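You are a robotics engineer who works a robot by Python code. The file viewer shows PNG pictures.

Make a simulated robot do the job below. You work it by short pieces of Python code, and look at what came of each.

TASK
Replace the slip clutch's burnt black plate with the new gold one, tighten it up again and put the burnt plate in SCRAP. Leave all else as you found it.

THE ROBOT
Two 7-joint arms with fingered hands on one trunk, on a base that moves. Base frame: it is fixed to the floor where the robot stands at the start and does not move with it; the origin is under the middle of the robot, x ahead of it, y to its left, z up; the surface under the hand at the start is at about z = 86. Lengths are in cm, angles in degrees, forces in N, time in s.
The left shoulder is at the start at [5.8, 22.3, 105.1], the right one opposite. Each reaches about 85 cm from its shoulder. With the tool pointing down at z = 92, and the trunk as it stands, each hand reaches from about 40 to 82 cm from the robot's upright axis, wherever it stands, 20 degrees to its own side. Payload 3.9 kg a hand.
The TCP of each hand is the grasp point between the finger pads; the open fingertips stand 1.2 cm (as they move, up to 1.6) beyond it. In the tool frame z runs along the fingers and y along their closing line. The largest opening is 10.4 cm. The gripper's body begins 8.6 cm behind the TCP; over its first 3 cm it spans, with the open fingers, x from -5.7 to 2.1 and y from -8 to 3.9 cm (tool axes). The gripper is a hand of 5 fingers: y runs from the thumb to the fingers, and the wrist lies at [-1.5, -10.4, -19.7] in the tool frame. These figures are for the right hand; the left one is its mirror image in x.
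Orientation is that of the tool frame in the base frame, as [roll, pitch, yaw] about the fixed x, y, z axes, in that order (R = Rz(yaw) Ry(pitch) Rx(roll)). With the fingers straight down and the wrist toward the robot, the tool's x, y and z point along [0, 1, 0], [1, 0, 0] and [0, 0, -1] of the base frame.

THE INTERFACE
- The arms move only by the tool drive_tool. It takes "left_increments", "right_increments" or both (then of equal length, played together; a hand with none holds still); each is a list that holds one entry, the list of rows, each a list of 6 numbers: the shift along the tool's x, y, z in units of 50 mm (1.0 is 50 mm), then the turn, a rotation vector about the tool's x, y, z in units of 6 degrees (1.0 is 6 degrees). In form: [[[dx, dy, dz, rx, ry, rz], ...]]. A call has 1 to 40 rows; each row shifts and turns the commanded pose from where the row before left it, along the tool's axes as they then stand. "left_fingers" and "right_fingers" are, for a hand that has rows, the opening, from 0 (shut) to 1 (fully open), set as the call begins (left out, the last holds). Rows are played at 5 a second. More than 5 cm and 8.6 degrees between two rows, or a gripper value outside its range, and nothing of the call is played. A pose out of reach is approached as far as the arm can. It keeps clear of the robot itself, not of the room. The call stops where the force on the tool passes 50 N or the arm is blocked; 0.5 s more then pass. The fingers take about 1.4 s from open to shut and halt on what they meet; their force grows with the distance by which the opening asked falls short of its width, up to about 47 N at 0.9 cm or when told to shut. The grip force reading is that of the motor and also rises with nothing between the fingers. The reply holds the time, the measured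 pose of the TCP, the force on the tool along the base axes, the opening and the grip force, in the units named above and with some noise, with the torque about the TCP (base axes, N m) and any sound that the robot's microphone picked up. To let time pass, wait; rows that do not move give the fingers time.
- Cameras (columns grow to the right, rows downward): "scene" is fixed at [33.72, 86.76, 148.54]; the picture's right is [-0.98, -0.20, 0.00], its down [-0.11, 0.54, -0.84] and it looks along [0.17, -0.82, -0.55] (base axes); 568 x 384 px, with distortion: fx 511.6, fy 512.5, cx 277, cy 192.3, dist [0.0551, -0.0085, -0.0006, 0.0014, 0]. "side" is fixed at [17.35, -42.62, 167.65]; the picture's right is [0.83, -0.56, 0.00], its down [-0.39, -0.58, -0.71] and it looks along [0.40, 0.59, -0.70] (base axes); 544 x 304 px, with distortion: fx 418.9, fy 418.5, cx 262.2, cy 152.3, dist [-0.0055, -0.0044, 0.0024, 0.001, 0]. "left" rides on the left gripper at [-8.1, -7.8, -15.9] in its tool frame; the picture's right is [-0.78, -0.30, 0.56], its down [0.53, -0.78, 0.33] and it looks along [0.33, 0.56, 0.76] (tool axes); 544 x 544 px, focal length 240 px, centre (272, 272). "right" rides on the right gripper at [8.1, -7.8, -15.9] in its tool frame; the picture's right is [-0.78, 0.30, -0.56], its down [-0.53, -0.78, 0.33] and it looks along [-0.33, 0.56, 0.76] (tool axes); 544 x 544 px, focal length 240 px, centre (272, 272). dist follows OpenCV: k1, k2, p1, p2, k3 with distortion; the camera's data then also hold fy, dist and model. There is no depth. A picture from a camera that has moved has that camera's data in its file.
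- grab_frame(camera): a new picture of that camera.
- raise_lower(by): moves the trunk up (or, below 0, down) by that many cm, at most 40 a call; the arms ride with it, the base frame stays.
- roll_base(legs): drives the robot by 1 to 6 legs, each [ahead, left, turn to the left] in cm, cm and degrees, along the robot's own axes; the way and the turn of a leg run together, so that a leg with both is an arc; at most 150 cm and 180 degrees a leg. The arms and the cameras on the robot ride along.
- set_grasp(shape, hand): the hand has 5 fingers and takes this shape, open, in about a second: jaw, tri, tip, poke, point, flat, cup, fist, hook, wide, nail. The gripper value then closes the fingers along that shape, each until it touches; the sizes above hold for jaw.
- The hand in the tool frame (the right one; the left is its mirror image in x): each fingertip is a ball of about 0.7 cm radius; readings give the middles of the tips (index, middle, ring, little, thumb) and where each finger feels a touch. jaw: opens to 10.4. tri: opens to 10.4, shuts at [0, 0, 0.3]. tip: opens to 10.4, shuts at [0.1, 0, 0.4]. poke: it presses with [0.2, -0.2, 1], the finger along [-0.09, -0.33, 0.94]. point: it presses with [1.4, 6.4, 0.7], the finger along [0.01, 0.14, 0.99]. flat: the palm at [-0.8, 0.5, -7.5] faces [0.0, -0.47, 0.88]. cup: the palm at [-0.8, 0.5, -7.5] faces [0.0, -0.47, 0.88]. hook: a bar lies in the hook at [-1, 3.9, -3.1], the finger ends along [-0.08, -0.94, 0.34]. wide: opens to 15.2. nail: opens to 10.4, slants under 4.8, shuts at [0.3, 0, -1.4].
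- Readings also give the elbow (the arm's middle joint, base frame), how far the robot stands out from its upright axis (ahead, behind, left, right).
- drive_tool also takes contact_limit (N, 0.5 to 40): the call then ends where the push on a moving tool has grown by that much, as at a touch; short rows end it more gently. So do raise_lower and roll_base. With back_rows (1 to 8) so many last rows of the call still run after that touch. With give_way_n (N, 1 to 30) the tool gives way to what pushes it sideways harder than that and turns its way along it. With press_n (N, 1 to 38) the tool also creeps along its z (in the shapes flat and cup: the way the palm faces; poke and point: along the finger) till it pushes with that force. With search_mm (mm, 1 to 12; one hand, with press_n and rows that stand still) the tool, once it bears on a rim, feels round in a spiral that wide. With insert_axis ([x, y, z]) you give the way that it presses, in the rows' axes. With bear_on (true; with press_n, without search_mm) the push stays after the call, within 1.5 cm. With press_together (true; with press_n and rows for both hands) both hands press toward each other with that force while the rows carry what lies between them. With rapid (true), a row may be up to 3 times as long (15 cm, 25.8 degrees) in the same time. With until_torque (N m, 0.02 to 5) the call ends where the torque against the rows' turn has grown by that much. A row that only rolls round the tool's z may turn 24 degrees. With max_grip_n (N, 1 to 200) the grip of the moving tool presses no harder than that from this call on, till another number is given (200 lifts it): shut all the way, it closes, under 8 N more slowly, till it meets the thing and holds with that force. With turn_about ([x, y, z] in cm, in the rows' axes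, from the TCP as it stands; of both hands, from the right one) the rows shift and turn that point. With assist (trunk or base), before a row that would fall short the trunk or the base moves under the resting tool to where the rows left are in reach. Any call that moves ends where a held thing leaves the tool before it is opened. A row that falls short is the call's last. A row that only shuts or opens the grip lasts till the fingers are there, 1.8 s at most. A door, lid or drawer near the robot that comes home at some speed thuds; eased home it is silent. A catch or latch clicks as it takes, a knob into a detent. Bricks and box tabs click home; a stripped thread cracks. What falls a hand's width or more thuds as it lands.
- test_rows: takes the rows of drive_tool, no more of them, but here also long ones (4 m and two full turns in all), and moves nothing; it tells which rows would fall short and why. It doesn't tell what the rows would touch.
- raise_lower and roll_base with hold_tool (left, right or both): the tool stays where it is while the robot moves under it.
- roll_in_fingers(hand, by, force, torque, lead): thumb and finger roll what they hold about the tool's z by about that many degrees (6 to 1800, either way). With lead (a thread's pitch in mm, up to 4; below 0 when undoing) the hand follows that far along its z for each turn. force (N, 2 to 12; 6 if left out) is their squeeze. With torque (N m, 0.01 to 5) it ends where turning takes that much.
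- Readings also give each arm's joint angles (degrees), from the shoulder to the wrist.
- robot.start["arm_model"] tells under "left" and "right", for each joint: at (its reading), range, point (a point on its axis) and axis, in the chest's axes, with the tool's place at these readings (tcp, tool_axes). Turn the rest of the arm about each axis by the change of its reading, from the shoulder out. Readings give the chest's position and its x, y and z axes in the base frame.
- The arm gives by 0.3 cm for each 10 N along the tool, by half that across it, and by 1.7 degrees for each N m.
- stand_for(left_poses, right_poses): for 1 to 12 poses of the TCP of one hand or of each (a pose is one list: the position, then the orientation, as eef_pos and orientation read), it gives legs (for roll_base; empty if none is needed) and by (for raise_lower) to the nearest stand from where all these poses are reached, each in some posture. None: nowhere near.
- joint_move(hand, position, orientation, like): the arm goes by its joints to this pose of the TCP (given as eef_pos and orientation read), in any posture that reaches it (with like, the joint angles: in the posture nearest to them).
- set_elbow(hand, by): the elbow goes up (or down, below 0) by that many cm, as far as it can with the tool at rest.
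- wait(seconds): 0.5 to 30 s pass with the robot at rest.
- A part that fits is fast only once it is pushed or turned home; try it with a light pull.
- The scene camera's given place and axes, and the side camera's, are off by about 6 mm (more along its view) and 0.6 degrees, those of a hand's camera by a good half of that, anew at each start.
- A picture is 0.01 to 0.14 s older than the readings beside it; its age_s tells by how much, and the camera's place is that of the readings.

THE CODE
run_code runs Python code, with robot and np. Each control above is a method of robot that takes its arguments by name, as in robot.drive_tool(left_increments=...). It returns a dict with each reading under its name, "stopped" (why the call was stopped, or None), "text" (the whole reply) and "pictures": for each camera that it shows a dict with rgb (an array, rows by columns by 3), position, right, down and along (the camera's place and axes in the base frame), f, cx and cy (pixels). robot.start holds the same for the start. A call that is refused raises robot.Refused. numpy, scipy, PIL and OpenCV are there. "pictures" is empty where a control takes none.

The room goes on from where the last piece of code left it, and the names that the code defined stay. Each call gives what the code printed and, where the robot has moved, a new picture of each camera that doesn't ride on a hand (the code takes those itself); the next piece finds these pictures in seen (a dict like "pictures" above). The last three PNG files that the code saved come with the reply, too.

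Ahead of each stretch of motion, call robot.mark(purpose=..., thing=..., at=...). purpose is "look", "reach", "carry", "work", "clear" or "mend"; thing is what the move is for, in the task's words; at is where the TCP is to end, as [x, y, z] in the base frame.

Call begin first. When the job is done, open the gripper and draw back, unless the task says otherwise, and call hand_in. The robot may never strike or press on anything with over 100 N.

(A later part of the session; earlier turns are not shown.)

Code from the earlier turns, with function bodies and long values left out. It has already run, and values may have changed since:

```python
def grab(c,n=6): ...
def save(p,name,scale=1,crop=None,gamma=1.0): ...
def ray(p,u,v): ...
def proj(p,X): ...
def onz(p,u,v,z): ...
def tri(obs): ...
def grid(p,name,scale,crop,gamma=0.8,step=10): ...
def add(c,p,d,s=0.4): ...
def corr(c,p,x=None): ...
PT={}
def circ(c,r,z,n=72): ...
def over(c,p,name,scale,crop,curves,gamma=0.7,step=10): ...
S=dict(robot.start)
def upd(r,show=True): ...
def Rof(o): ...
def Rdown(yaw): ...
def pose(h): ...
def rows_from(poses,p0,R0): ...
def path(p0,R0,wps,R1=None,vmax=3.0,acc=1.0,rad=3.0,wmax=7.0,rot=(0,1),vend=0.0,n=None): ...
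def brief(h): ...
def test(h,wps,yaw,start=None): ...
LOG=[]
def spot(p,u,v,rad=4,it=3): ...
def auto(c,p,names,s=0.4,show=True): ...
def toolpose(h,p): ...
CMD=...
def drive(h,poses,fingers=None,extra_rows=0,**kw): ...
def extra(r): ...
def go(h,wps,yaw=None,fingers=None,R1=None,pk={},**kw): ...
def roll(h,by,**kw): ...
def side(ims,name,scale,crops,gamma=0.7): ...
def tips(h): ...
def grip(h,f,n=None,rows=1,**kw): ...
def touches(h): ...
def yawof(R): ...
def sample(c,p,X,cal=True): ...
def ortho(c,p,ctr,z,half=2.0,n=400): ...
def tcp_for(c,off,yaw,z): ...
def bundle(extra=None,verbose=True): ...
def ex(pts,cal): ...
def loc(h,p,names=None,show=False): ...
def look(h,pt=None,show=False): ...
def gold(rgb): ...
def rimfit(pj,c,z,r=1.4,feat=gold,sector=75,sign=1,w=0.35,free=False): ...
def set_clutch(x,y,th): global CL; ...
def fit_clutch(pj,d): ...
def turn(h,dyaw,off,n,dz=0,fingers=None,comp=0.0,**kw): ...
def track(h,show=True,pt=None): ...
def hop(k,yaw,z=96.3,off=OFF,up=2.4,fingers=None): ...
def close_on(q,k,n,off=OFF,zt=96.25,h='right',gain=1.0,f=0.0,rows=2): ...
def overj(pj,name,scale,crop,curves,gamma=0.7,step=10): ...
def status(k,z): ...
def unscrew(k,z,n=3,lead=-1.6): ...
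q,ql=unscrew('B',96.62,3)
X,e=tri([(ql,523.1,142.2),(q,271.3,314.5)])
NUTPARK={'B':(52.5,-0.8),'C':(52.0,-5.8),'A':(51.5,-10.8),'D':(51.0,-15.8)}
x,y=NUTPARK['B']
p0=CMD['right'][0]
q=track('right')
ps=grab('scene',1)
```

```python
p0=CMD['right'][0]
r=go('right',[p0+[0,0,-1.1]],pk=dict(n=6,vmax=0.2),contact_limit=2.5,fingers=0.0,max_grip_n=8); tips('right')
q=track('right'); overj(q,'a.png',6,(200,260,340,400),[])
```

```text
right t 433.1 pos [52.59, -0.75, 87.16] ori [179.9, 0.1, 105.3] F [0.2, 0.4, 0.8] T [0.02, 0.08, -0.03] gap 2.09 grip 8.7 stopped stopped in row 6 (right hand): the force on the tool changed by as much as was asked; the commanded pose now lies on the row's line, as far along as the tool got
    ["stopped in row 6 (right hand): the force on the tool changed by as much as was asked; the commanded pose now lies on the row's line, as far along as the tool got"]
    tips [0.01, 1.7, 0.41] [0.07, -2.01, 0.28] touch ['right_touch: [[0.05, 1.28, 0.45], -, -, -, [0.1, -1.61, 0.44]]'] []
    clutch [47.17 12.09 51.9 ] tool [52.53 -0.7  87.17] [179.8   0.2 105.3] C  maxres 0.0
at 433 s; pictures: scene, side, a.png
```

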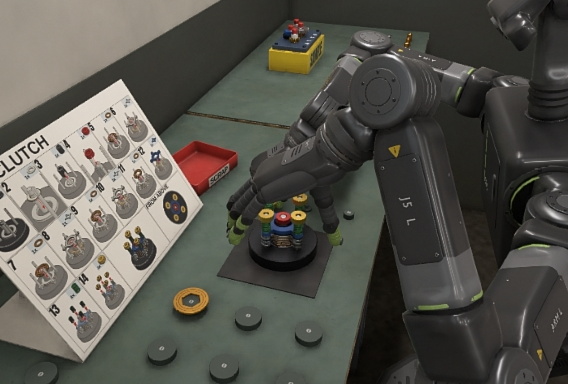

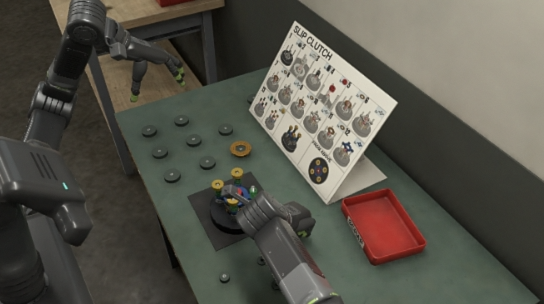

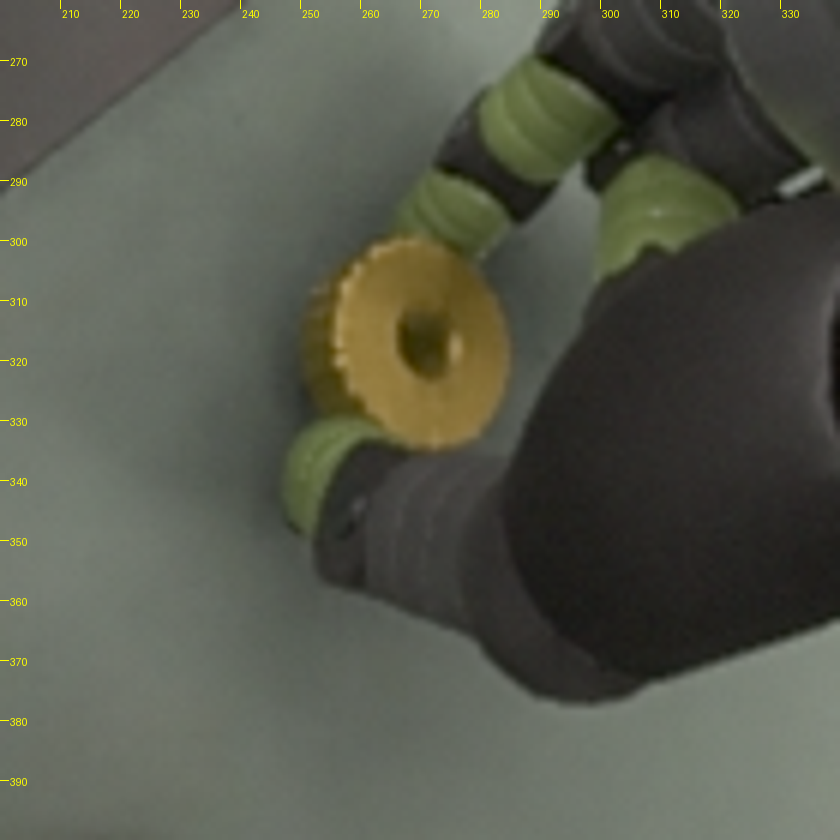

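```python
robot.mark(purpose='clear',thing='fourth thumb nut on the bench',at=[52.5,-0.7,90.0])
r=grip('right',0.40,rows=1)
q=track('right')
overj(q,'a.png',8,(220,270,320,370),[(circ((52.5,-0.75),1.4,87.0),'red'),(circ((52.5,-0.75),1.4,86.0),'red')])
QB=q
robot.mark(purpose='reach',thing='first thumb nut',at=[float(PT['C'][0]),float(PT['C'][1]),96.2])
OFT=np.array([0.02,-0.05])
def to_stud(k,yaw,z,off,f=None,top=99.3):
    p0=CMD['right'][0]; t=tcp_for(PT[k],off,yaw,z)
    r=go('right',[[p0[0],p0[1],top-0.5],[t[0],t[1],top+0.8],t],yaw,fingers=f,pk=dict(vmax=3,acc=0.7,rad=3.0,rot=(0.1,0.8)))
    return track('right',pt=k)
q=to_stud('C',130,96.25,OFT)
overj(q,'b.png',5,(130,210,350,420),[(circ(PT[k],1.4,96.28),'red') for k in 'ACD']+[(circ(PT['B'],0.8,95.3),'cyan')])
```

```text
right t 434.8 pos [52.61, -0.8, 87.16] ori [179.8, 0.2, 105.4] F [0.1, -0.4, 0.5] T [0.01, 0.05, -0.01] gap 4.13 grip 0.1 stopped None
    err [ 0.02 -0.05  0.  ]
    tips [0.0, 2.81, 0.42] [0.0, -2.88, 0.25] touch ['right_touch: [-, -, -, -, [0.34, -3.32, 1.2]]'] ['right_mean force: [0.04, 0.25, 0.57]']
    clutch [47.16 12.08 51.92] tool [52.54 -0.76 87.16] [179.8   0.2 105.3] C  maxres 0.0 
right t 438.0 pos [44.72, 9.01, 96.6] ori [-179.9, 0.2, 130.2] F [-0.1, 0.9, 0.2] T [0.02, -0.01, 0.01] gap 4.25 grip 0.0 stopped None
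    err [-0.03  0.06  0.35]
    clutch [47.13 12.2  52.55] tool [44.5   9.   96.59] [-179.9    0.2  130.1] D O gold pm1 pm2 pm3 pfar pn1 pn2  maxres 0.8 ('C in tool', [-0.11, 0.17, 0.49])
at 438 s; pictures: scene, side, a.png, b.png
```

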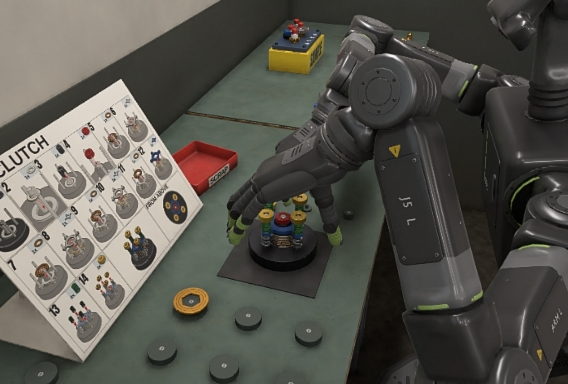

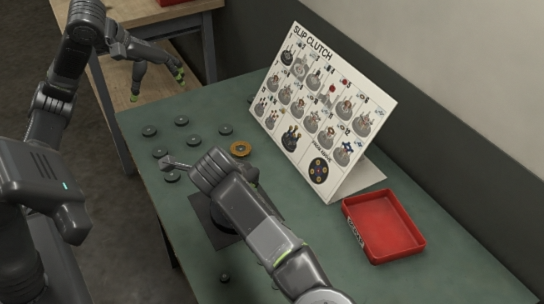

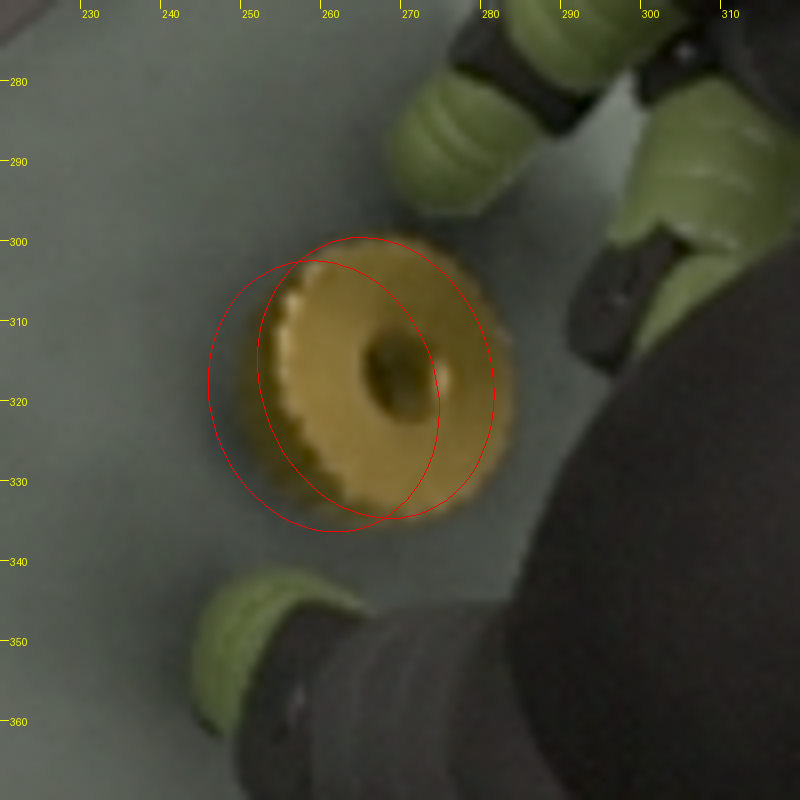

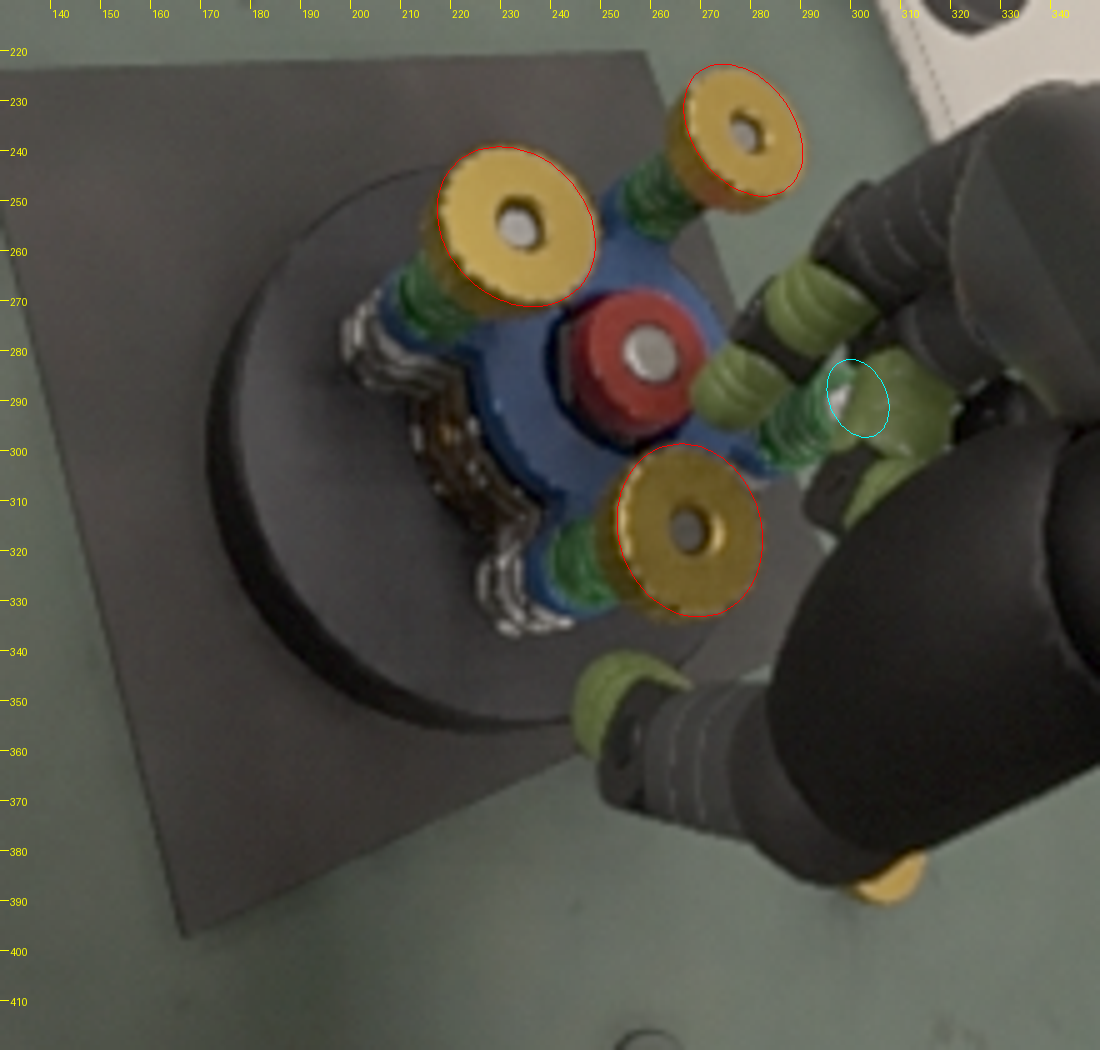

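```python
def settle(q,k,zt,off,h='right',f=None,n=None,**kw):
    e=q['tR'].T@((PT[k] if isinstance(k,str) else np.array(k))-q['tp']); p0,R0=CMD[h]
    d=R0@np.array([e[0]-off[0],e[1]-off[1],0])+np.array([0,0,zt-q['tp'][2]])
    return go(h,[p0+d],fingers=f,pk=dict(vmax=0.8,acc=0.4,n=n),**kw)
r=settle(q,'C',96.25,OFT)
q=track('right',pt='C')
robot.mark(purpose='work',thing='first thumb nut: spin it off',at=[float(PT['C'][0]),float(PT['C'][1]),97.0])
q,ql=unscrew('C',96.28,1,lead=-1.4)
```

```text
right t 438.7 pos [44.89, 8.82, 96.1] ori [-179.8, 0.2, 130.2] F [-0.7, -0.8, -0.3] T [0.0, 0.02, 0.02] gap 4.25 grip 0.1 stopped None
    err [-0.11 -0.17  0.19]
    clutch [47.2  12.2  52.36] tool [44.88  8.91 96.02] [-1.798e+02  1.000e-01  1.302e+02] D O gold pm1 pm2 pm3 pfar pn1  maxres 0.2 ('C in tool', [0.16, -0.02, -0.08])
right t 502.8 pos [44.86, 8.99, 96.12] ori [-179.2, 0.5, 139.9] F [0.9, -0.3, -0.6] T [0.01, 0.0, -0.01] gap 3.05 grip 0.1 stopped None
    ['fingers rolled: -370.0', 'strokes: 6']
    tips [0.03, 2.39, 0.4] [0.01, -2.39, 0.3]
    clutch [47.19 12.27 53.4 ] tool [44.82  9.01 96.13] [-179.4    0.4  139.7] D O gold pm1 pm2 pm3 pfar pn1 pn2  maxres 0.4 ('C in tool', [0.04, 0.02, 0.03])
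    nut top: right cam (96.286, 10) left cam (96.295, 19)
at 503 s; pictures: scene, side
```

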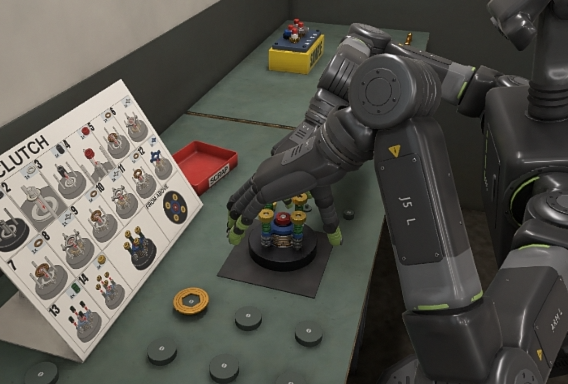

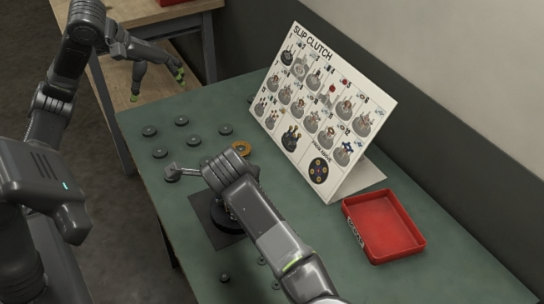

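```python
ql=track('left')
print({k:rimfit(ql,PT[k],96.35) for k in 'ACD'})
overj(ql,'a.png',9,(430,115,544,235),[(circ(PT[k],1.4,96.25),'red') for k in 'ACD'])
ps=grab('scene',1)
over('scene',ps,'b.png',14,(250,180,320,250),[(circ(PT[k],1.4,96.25),'red') for k in 'ACD'])
q=track('right',pt='C')
overj(q,'c.png',7,(200,210,340,360),[(circ(PT[k],1.4,96.25),'red') for k in 'ACD'])
```

```text
clutch [47.17 12.24 52.33] tool [ 42.09  36.86 110.15] [-179.9   -0.    90. ] A B D gold pm1 pm2 pm3 pfar pn1 pn2  maxres 0.8 
{'A': (96.341, 19), 'C': (96.276, 18), 'D': (96.354, 8)}
    clutch [47.18 12.27 53.42] tool [44.82  9.01 96.13] [-179.4    0.4  139.7] D O gold pm1 pm2 pm3 pfar pn1 pn2  maxres 0.4 ('C in tool', [0.04, 0.02, 0.03])
at 503 s; pictures: a.png, b.png, c.png
```

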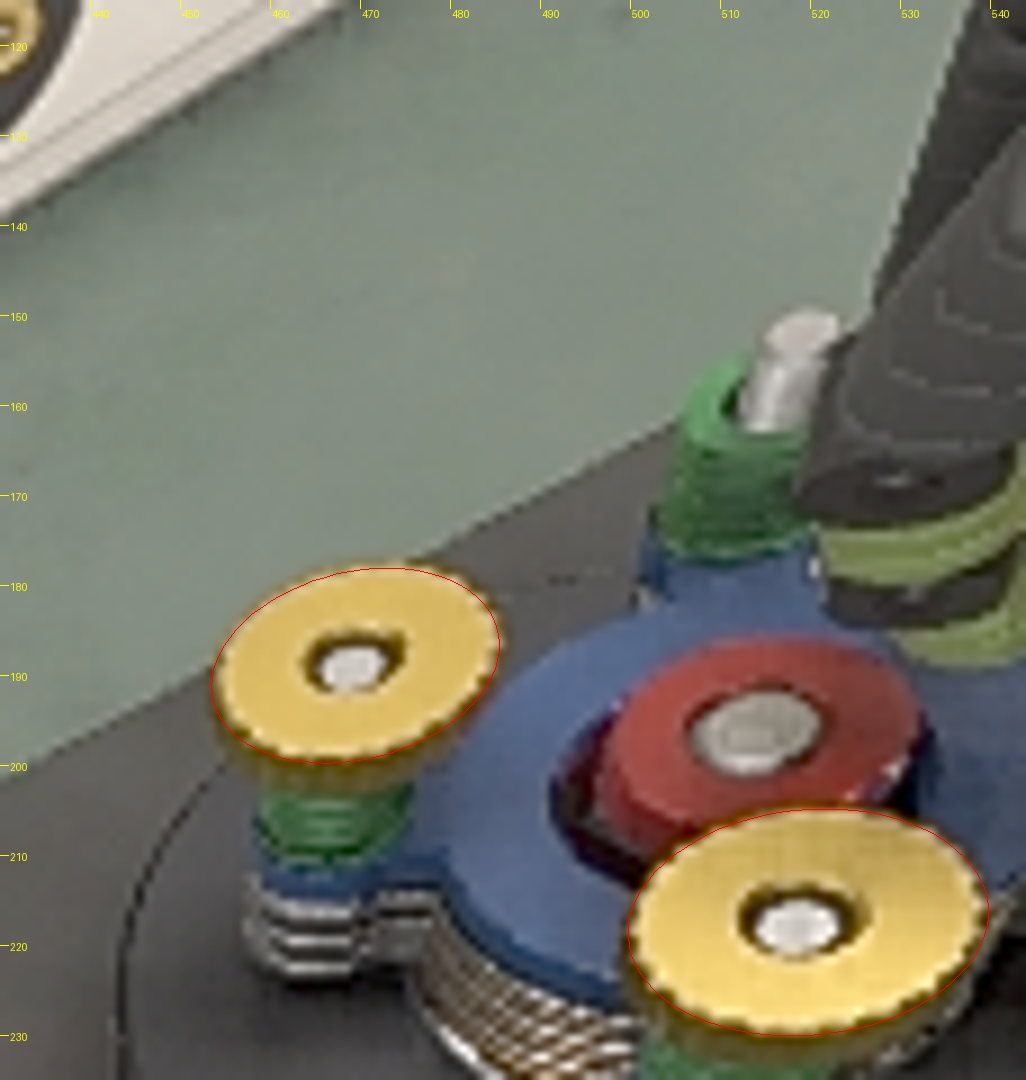

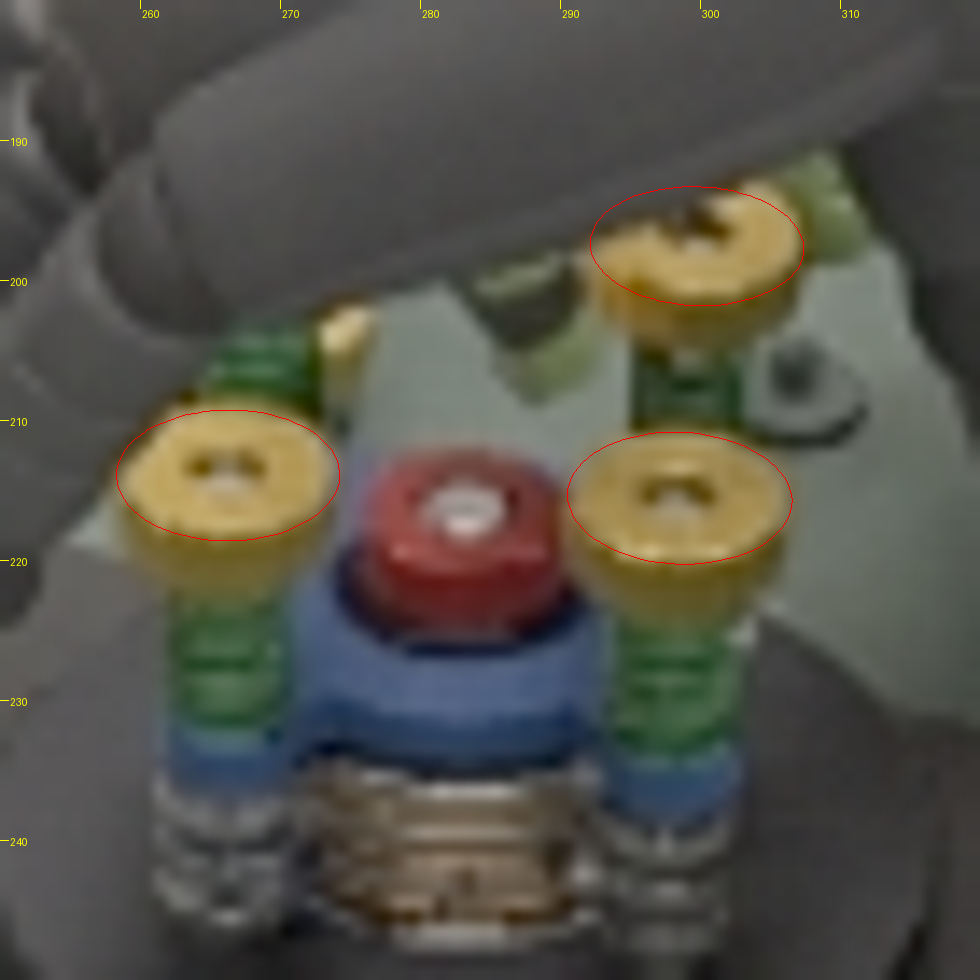

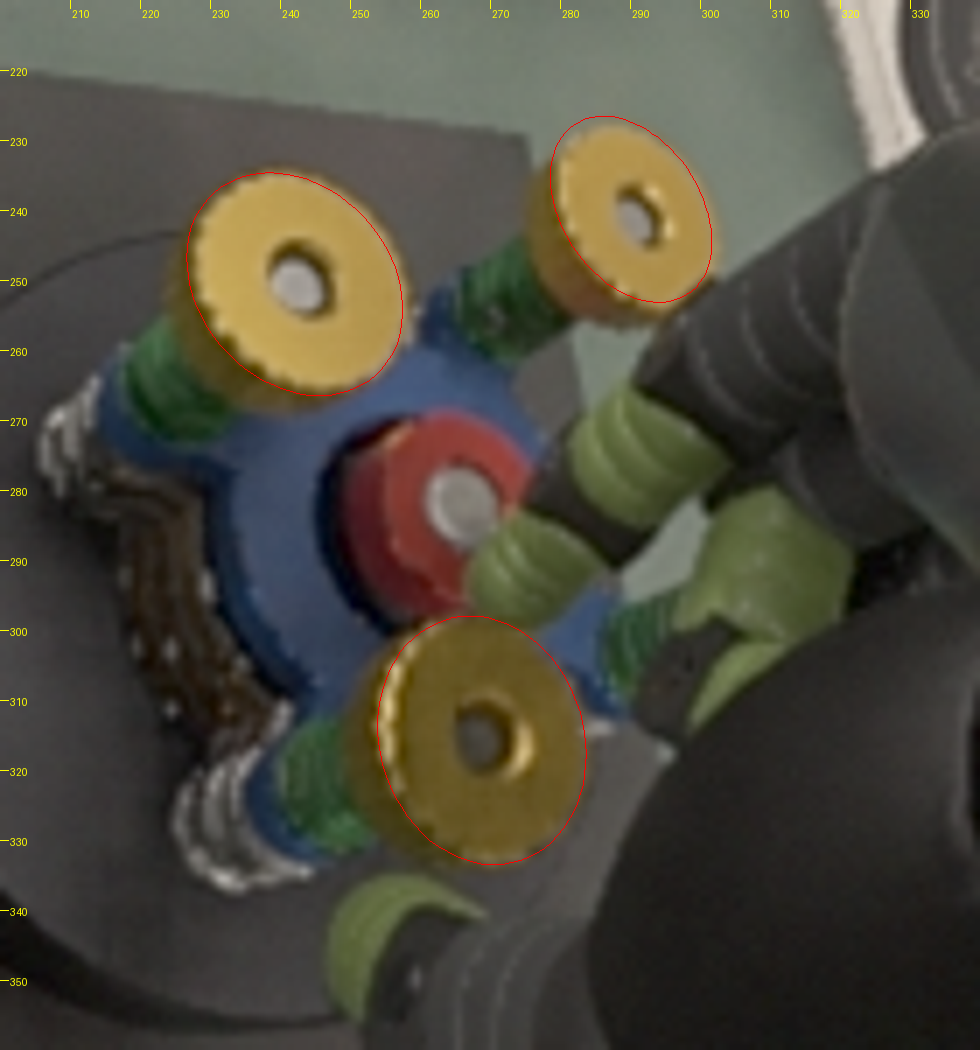

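```python
q,ql=unscrew('C',96.4,4,lead=-1.7)
ps=grab('scene',1)
over('scene',ps,'b.png',14,(250,180,320,250),[(circ(PT[k],1.4,96.25),'red') for k in 'ACD'])
overj(q,'c.png',7,(200,230,340,380),[])
```

```text
right t 565.5 pos [44.73, 8.94, 96.4] ori [-179.5, 0.7, 139.5] F [0.2, -0.6, 0.2] T [0.02, 0.03, 0.01] gap 2.61 grip 0.1 stopped None
    ['fingers rolled: -360.0', 'strokes: 6']
    tips [0.06, 2.08, 0.44] [0.14, -2.11, 0.3]
    clutch [47.17 12.26 53.39] tool [44.72  9.07 96.29] [-179.5    0.7  139.4] D O gold pm1 pm2 pm3 pfar pn1 pn2  maxres 0.3 ('C in tool', [-0.06, 0.03, 0.19])
    nut top: right cam (96.351, 17) left cam (96.621, 13)
right t 630.2 pos [44.9, 9.09, 96.61] ori [-179.1, 0.6, 138.6] F [0.0, -0.2, -0.7] T [0.02, -0.02, -0.01] gap 3.24 grip 0.1 stopped None
    ['fingers rolled: -360.0', 'strokes: 6']
    tips [-0.03, 2.33, 0.41] [-0.03, -2.47, 0.27]
    clutch [47.22 12.21 52.79] tool [44.8   9.14 96.56] [-179.1    0.7  138.5] D O gold pm1 pm2 pm3 pfar pn1 pn2  maxres 0.4 ('C in tool', [-0.08, -0.08, 0.46])
    nut top: right cam (96.578, 15) left cam (96.576, 17)
right t 698.0 pos [44.97, 8.97, 96.64] ori [-179.6, 0.5, 138.4] F [-0.1, 0.0, 0.4] T [0.01, 0.01, 0.0] gap 3.5 grip 0.1 stopped None
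    ['fingers rolled: -360.0', 'strokes: 6']
    tips [0.01, 2.38, 0.46] [-0.04, -2.51, 0.32]
    clutch [47.23 12.2  52.57] tool [44.83  9.01 96.71] [-179.6    0.5  138.4] D O gold pm1 pm2 pm3 pfar pn1 pn2  maxres 0.5 ('C in tool', [0.04, -0.01, 0.61])
    nut top: right cam (96.713, 18) left cam (96.808, 16)
right t 719.4 pos [45.01, 9.03, 97.25] ori [-179.8, 1.1, 138.7] F [0.0, -0.2, -0.5] T [-0.02, -0.02, 0.0] gap 2.12 grip 9.3 stopped it has come off its thread and is still held
    ['fingers rolled: -120.0', 'strokes: 2', 'stopped: it has come off its thread and is still held']
    tips [0.02, 1.76, 0.35] [0.0, -1.93, 0.33]
    clutch [47.11 12.08 50.62] tool [44.84  9.03 97.21] [-179.8    1.   138.6] D O gold pm1 pm2 pm3 pfar pn1 pn2  maxres 0.3 ('C in tool', [0.2, -0.2, 1.11])
    nut top: right cam (97.328, 3) left cam (96.89, 15)
clock: 719.4
left_eef_pos: [41.95, 37.03, 110.01]
left_orientation: [-180.0, 0.1, 89.9]
left_force: [-0.1, 0.6, -0.2]
left_torque: [0.01, -0.02, -0.01]
left_finger_gap: 10.36
left_grasp_force: 0.0
left_shape: jaw
left_fingertips: [[-0.56, 5.77, 0.34], [1.07, 5.86, 0.36], [2.8, 5.92, -0.05], [4.32, 5.68, -1.88], [0.05, -5.84, 0.16]]
left_joint angles: [94.6, 66.0, -28.2, 110.6, 81.8, -115.9, 33.8]
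left_elbow: [20.06, 51.89, 105.52]
right_eef_pos: [45.01, 9.03, 97.25]
right_orientation: [-179.8, 1.1, 138.7]
right_force: [0.0, -0.2, -0.5]
right_torque: [-0.02, -0.02, 0.0]
right_finger_gap: 2.12
right_grasp_force: 9.3
right_shape: tip
right_fingertips: [[0.02, 1.76, 0.35], [-0.86, -0.23, -5.87], [-2.49, -0.42, -6.61], [-3.69, -0.57, -7.11], [0.0, -1.93, 0.33]]
right_touch: [[0.01, 1.3, 0.35], -, -, -, [0.0, -1.37, 0.27]]
right_joint angles: [113.3, 16.4, -82.2, 104.5, -99.9, 70.7, -136.2]
right_elbow: [36.65, -29.49, 112.52]
trunk travel left (down, up): [-17.3, 21.9]
robot x, y, heading: [-0.0, 0.05, 0.0]
stands out: [51.0, 42.4, 59.8, 35.2]
chest position: [2.05, 0.19, 105.56]
chest axes: [[0.9851, -0.0003, -0.1718], [0.0, 1.0, -0.0018], [0.1718, 0.0018, 0.9851]]
fingers rolled: -120.0
strokes: 2
stopped: it has come off its thread and is still held
at 719 s; pictures: scene, side, b.png, c.png
```

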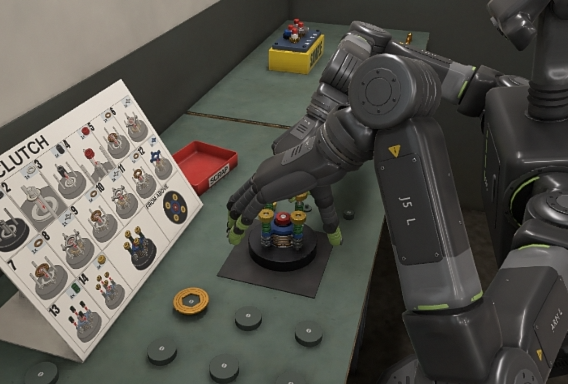

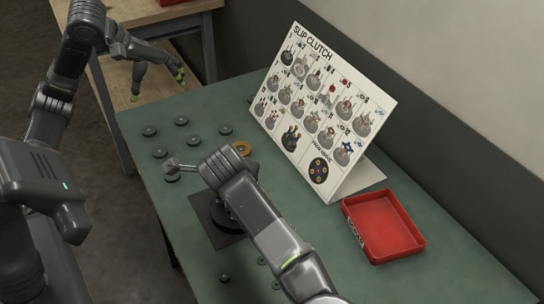

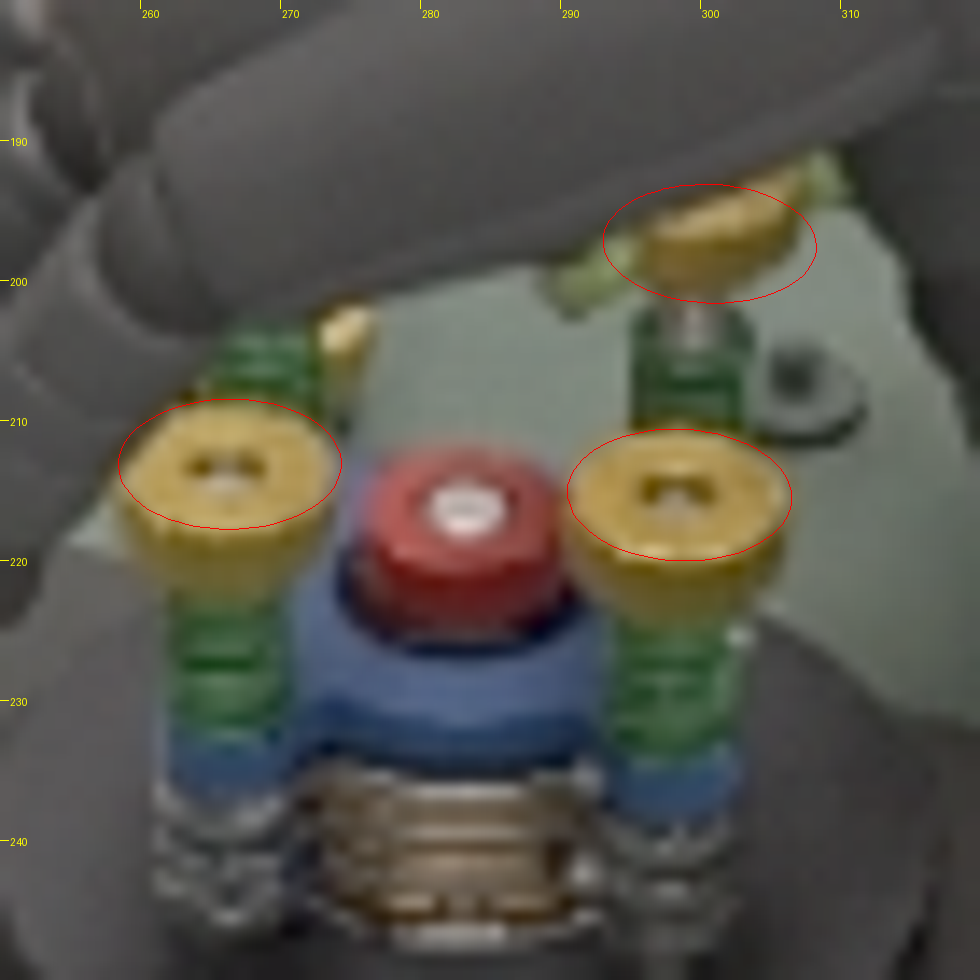

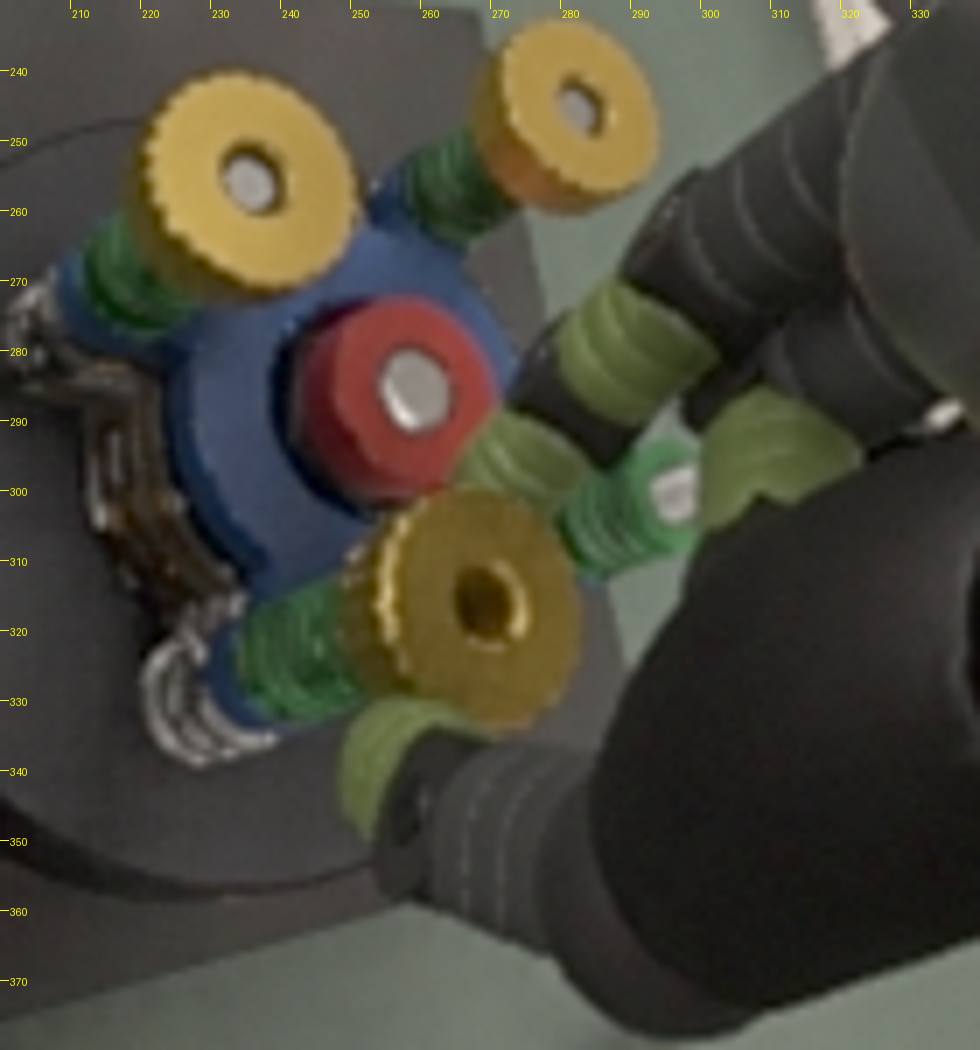

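```python
def drive(h,poses,fingers=None,extra_rows=0,**kw):
    p0,R0=CMD[h]
    rows=rows_from(poses,p0,R0)+[[0.0]*6]*extra_rows
    a={h+'_increments':[rows]}
    if fingers is not None: a[h+'_fingers']=float(fingers)
    r=upd(robot.drive_tool(**a,**kw)); LOG.append(r['text']); brief(h)
    if poses: CMD[h]=(np.array(poses[-1][0],float),poses[-1][1])
    pm,Rm=pose(h)
    if r['stopped'] and "row's line" in r['stopped'] and poses:
        P=[p0]+[np.array(p[0]) for p in poses]; best=None
        for i in range(len(P)-1):
            d=P[i+1]-P[i]; L=d@d
            s=np.clip((pm-P[i])@d/L,0,1) if L>1e-9 else 1; c=P[i]+s*d
            if best is None or np.linalg.norm(pm-c)<best[0]: best=(np.linalg.norm(pm-c),c,poses[i][1])
        CMD[h]=(best[1],best[2])
    elif r['stopped']: CMD[h]=(pm,Rm)
    elif 'press_n' in kw or 'give_way_n' in kw: CMD[h]=(pm,CMD[h][1])
    else: print('    err',np.round(pm-CMD[h][0],2))
    extra(r); return r
def extra(r):
    t=[l for l in r['text'].split('\n') if not l.startswith(('clock','left_','right_','trunk travel','robot x','stands out','chest','right joints allow','left joints allow','stopped'))]
    if t: print('   ',t)
NUTQ={'B':QB}
def park_nut(k,name):
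    x,y=NUTPARK[k]
    CMD['right']=pose('right'); p0=CMD['right'][0]
    robot.mark(purpose='carry',thing=name+' to the bench',at=[x,y,87.2])
    r=go('right',[p0+[0,0,3.2],[x,y,98.8],[x,y,88.0]],105,fingers=0.0,max_grip_n=8,pk=dict(vmax=3,acc=0.7,rad=3.0,rot=(0.15,0.8)))
    if r['stopped']: return False
    r=go('right',[[x,y,86.8]],pk=dict(n=6,vmax=0.2),contact_limit=2.5); tips('right')
    if not r['stopped'] or abs(S['right_eef_pos'][2]-87.2)>0.35: print('unexpected'); return False
    robot.mark(purpose='clear',thing=name+' on the bench',at=[x,y,90.0])
    r=grip('right',0.40,rows=1)
    NUTQ[k]=track('right',show=False); return True
def to_stud(k,yaw,z,off,f=None,top=99.3,above=1.8):
    p0=CMD['right'][0]; t=tcp_for(PT[k],off,yaw,z+above)
    r=go('right',[[p0[0],p0[1],top-0.5],[t[0],t[1],top+1.0],t],yaw,fingers=f,pk=dict(vmax=3,acc=0.7,rad=3.0,rot=(0.1,0.8)),extra_rows=1)
    q=track('right',pt=k)
    r=settle(q,k,z,off)
    return track('right',pt=k)
set_clutch(47.17,12.24,52.0)
if park_nut('C','first thumb nut'):
    set_clutch(47.17,12.24,52.0)
    robot.mark(purpose='reach',thing='second thumb nut',at=[float(PT['A'][0]),float(PT['A'][1]),96.2])
    q=to_stud('A',115,96.22,OFT)
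    overj(q,'b.png',5,(150,240,370,450),[(circ(PT[k],1.4,96.28),'red') for k in 'AD']+[(circ(PT[k],0.8,95.05),'cyan') for k in 'BC'])
overj(NUTQ['C'],'a.png',6,(170,220,330,380),[])
```

```text
right t 722.5 pos [52.01, -5.94, 87.87] ori [-179.8, 0.1, 105.0] F [0.4, 0.2, -1.0] T [0.02, 0.04, -0.01] gap 2.1 grip 8.4 stopped None
    err [ 0.01 -0.14 -0.13]
right t 724.1 pos [52.04, -5.98, 87.16] ori [-179.8, 0.0, 105.0] F [-0.4, 1.1, 0.7] T [0.03, 0.0, 0.03] gap 2.1 grip 8.1 stopped stopped in row 5 (right hand): the force on the tool changed by as much as was asked; the commanded pose now lies on the row's line, as far along as the tool got
    tips [0.02, 1.76, 0.35] [0.0, -1.93, 0.33] touch ['right_touch: [[0.1, 1.32, 0.47], -, -, -, [-0.03, -1.6, 0.29]]'] []
right t 725.8 pos [51.96, -5.84, 87.31] ori [-179.8, 0.1, 105.0] F [0.4, -0.1, 0.3] T [0.02, 0.0, -0.04] gap 4.21 grip 0.1 stopped None
    err [-0.04 -0.04  0.15]
    tips [-0.06, 2.83, 0.37] [-0.03, -2.85, 0.25] touch [] ['right_mean force: [-0.08, -0.05, 0.23]']
right t 729.4 pos [49.58, 15.4, 98.2] ori [179.9, -0.1, 115.2] F [-0.4, -0.1, 0.4] T [0.0, 0.01, 0.0] gap 4.21 grip 0.1 stopped None
    err [-0.11  0.    0.18]
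    clutch [47.22 12.27 51.76] tool [49.53 15.39 98.18] [ 1.798e+02 -1.000e-01  1.151e+02] C D O gold pm1 pm2 pm3 pfar  maxres 0.6 ('A in tool', [-0.06, 0.15, 2.08])
right t 730.7 pos [49.78, 15.34, 96.34] ori [179.9, -0.1, 115.2] F [0.6, -0.8, 0.2] T [0.03, 0.04, -0.03] gap 4.21 grip 0.0 stopped None
    err [-0.12 -0.07  0.28]
    clutch [47.21 12.26 51.88] tool [49.68 15.48 96.3 ] [ 1.798e+02 -1.000e-01  1.151e+02] D gold pm1 pm2 pfar  maxres 0.2 ('A in tool', [-0.07, -0.04, 0.2])
at 731 s; pictures: scene, side, b.png, a.png
```

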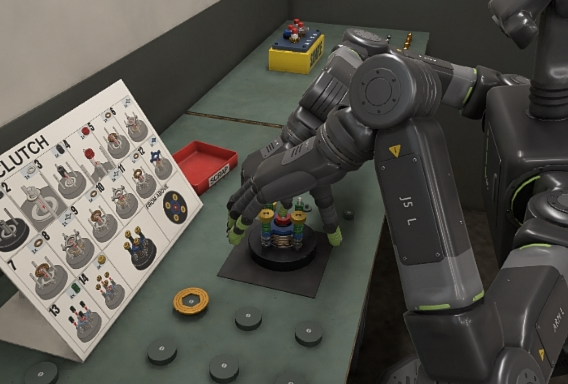

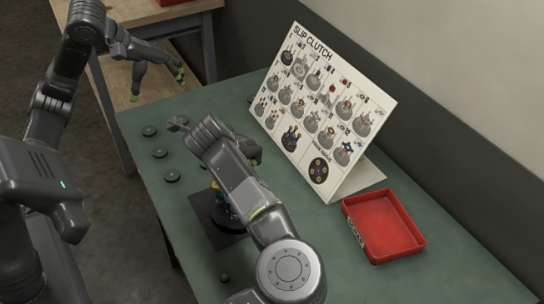

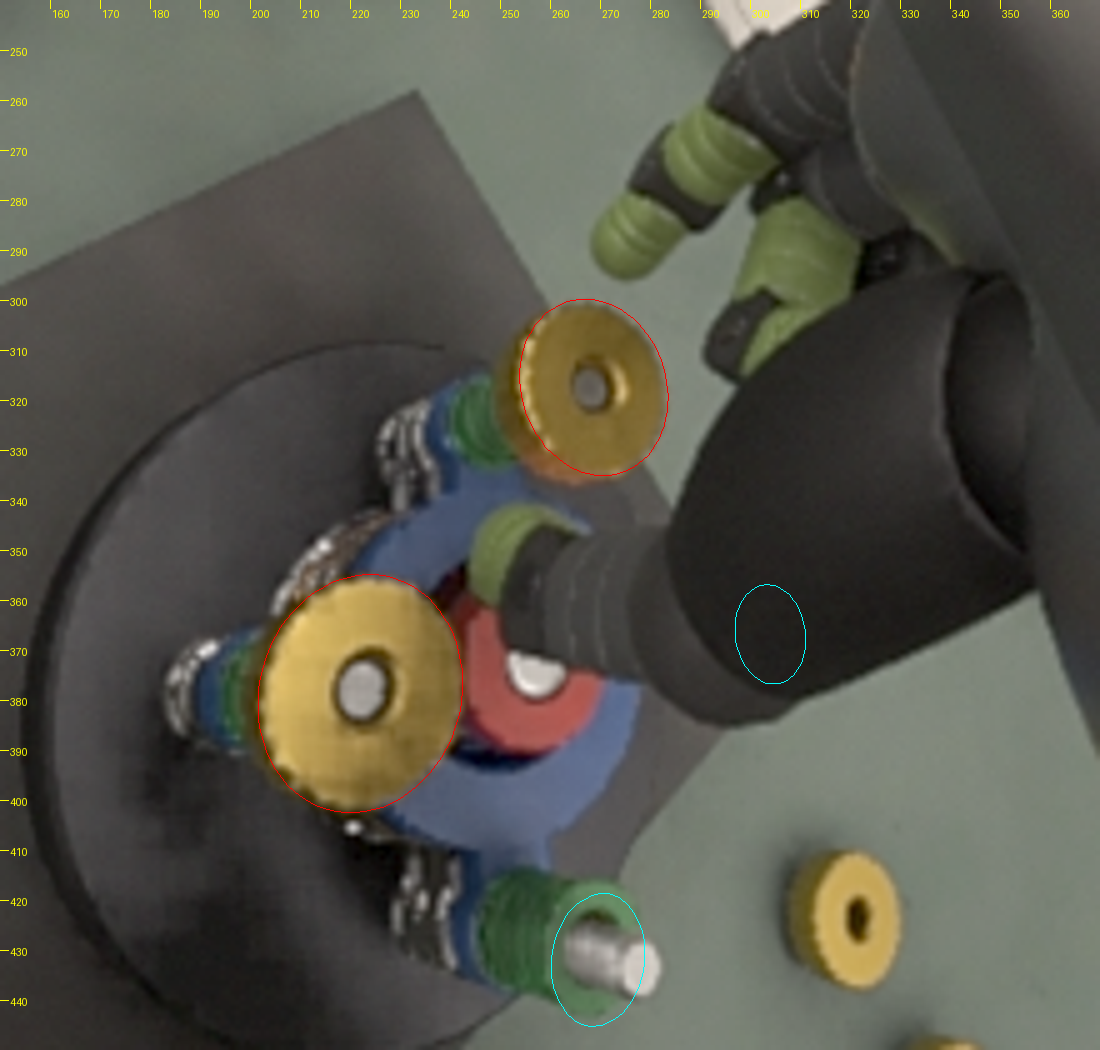

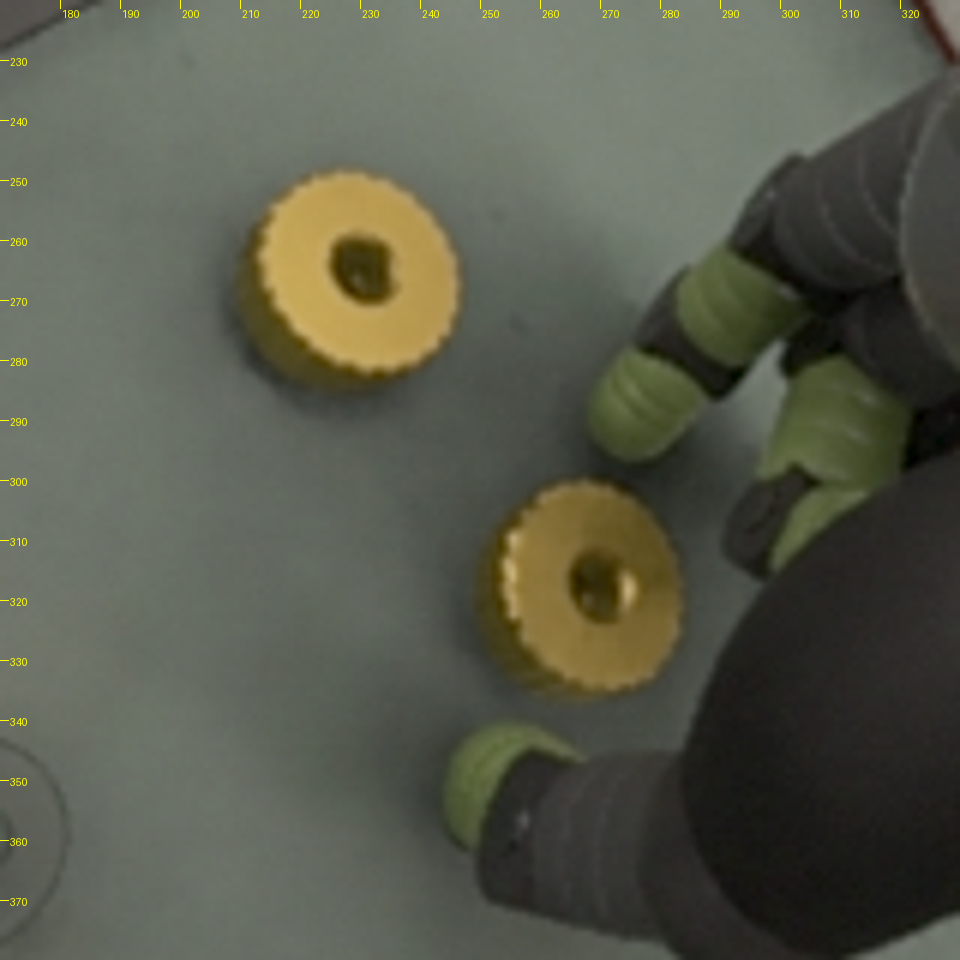

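```python
def unscrew(k,z,n=3,lead=-1.4):
    last=None
    for i in range(n):
        r=roll('right',-1800,lead=lead); z+=0.12
        cl=CL.copy(); q=track('right',pt=k); e=q['tR'].T@(PT[k]-q['tp']); a=rimfit(q,PT[k],z)
        ql=track('left',show=False); b=rimfit(ql,PT[k],z); print('    nut top',a,b)
        if r['stopped'] or S['right_grasp_force']>1.5: break
        if np.hypot(e[0],e[1])>0.4: print('off centre'); break
        if i>=1 and b[0] is not None and b[0]<z-0.17 and a[0]<z-0.17: print('not rising'); break
    return q,ql
robot.mark(purpose='work',thing='second thumb nut: spin it off',at=[float(PT['A'][0]),float(PT['A'][1]),97.0])
q,ql=unscrew('A',96.27,5)
overj(ql,'a.png',9,(430,115,544,235),[])
overj(q,'c.png',7,(200,250,340,400),[])
```

```text
right t 765.3 pos [47.87, 15.9, 97.01] ori [179.9, -1.3, 143.3] F [-0.4, 0.5, 0.1] T [0.02, 0.0, 0.03] gap 0.02 grip 3.9 stopped it has come off its thread and is still held
    ['fingers rolled: -121.0', 'strokes: 3']
    tips [0.17, 0.68, 0.42] [0.05, -0.37, 0.29]
    clutch [47.11 12.24 52.2 ] tool [47.84 15.95 97.03] [179.7  -1.2 143.1] B D gold pm1 pm2 pm3 pfar pn1 pn2  maxres 0.6 ('A in tool', [-1.72, 0.59, 0.9])
    nut top (96.265, 9) (96.427, 14)
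at 765 s; pictures: scene, side, a.png, c.png
```

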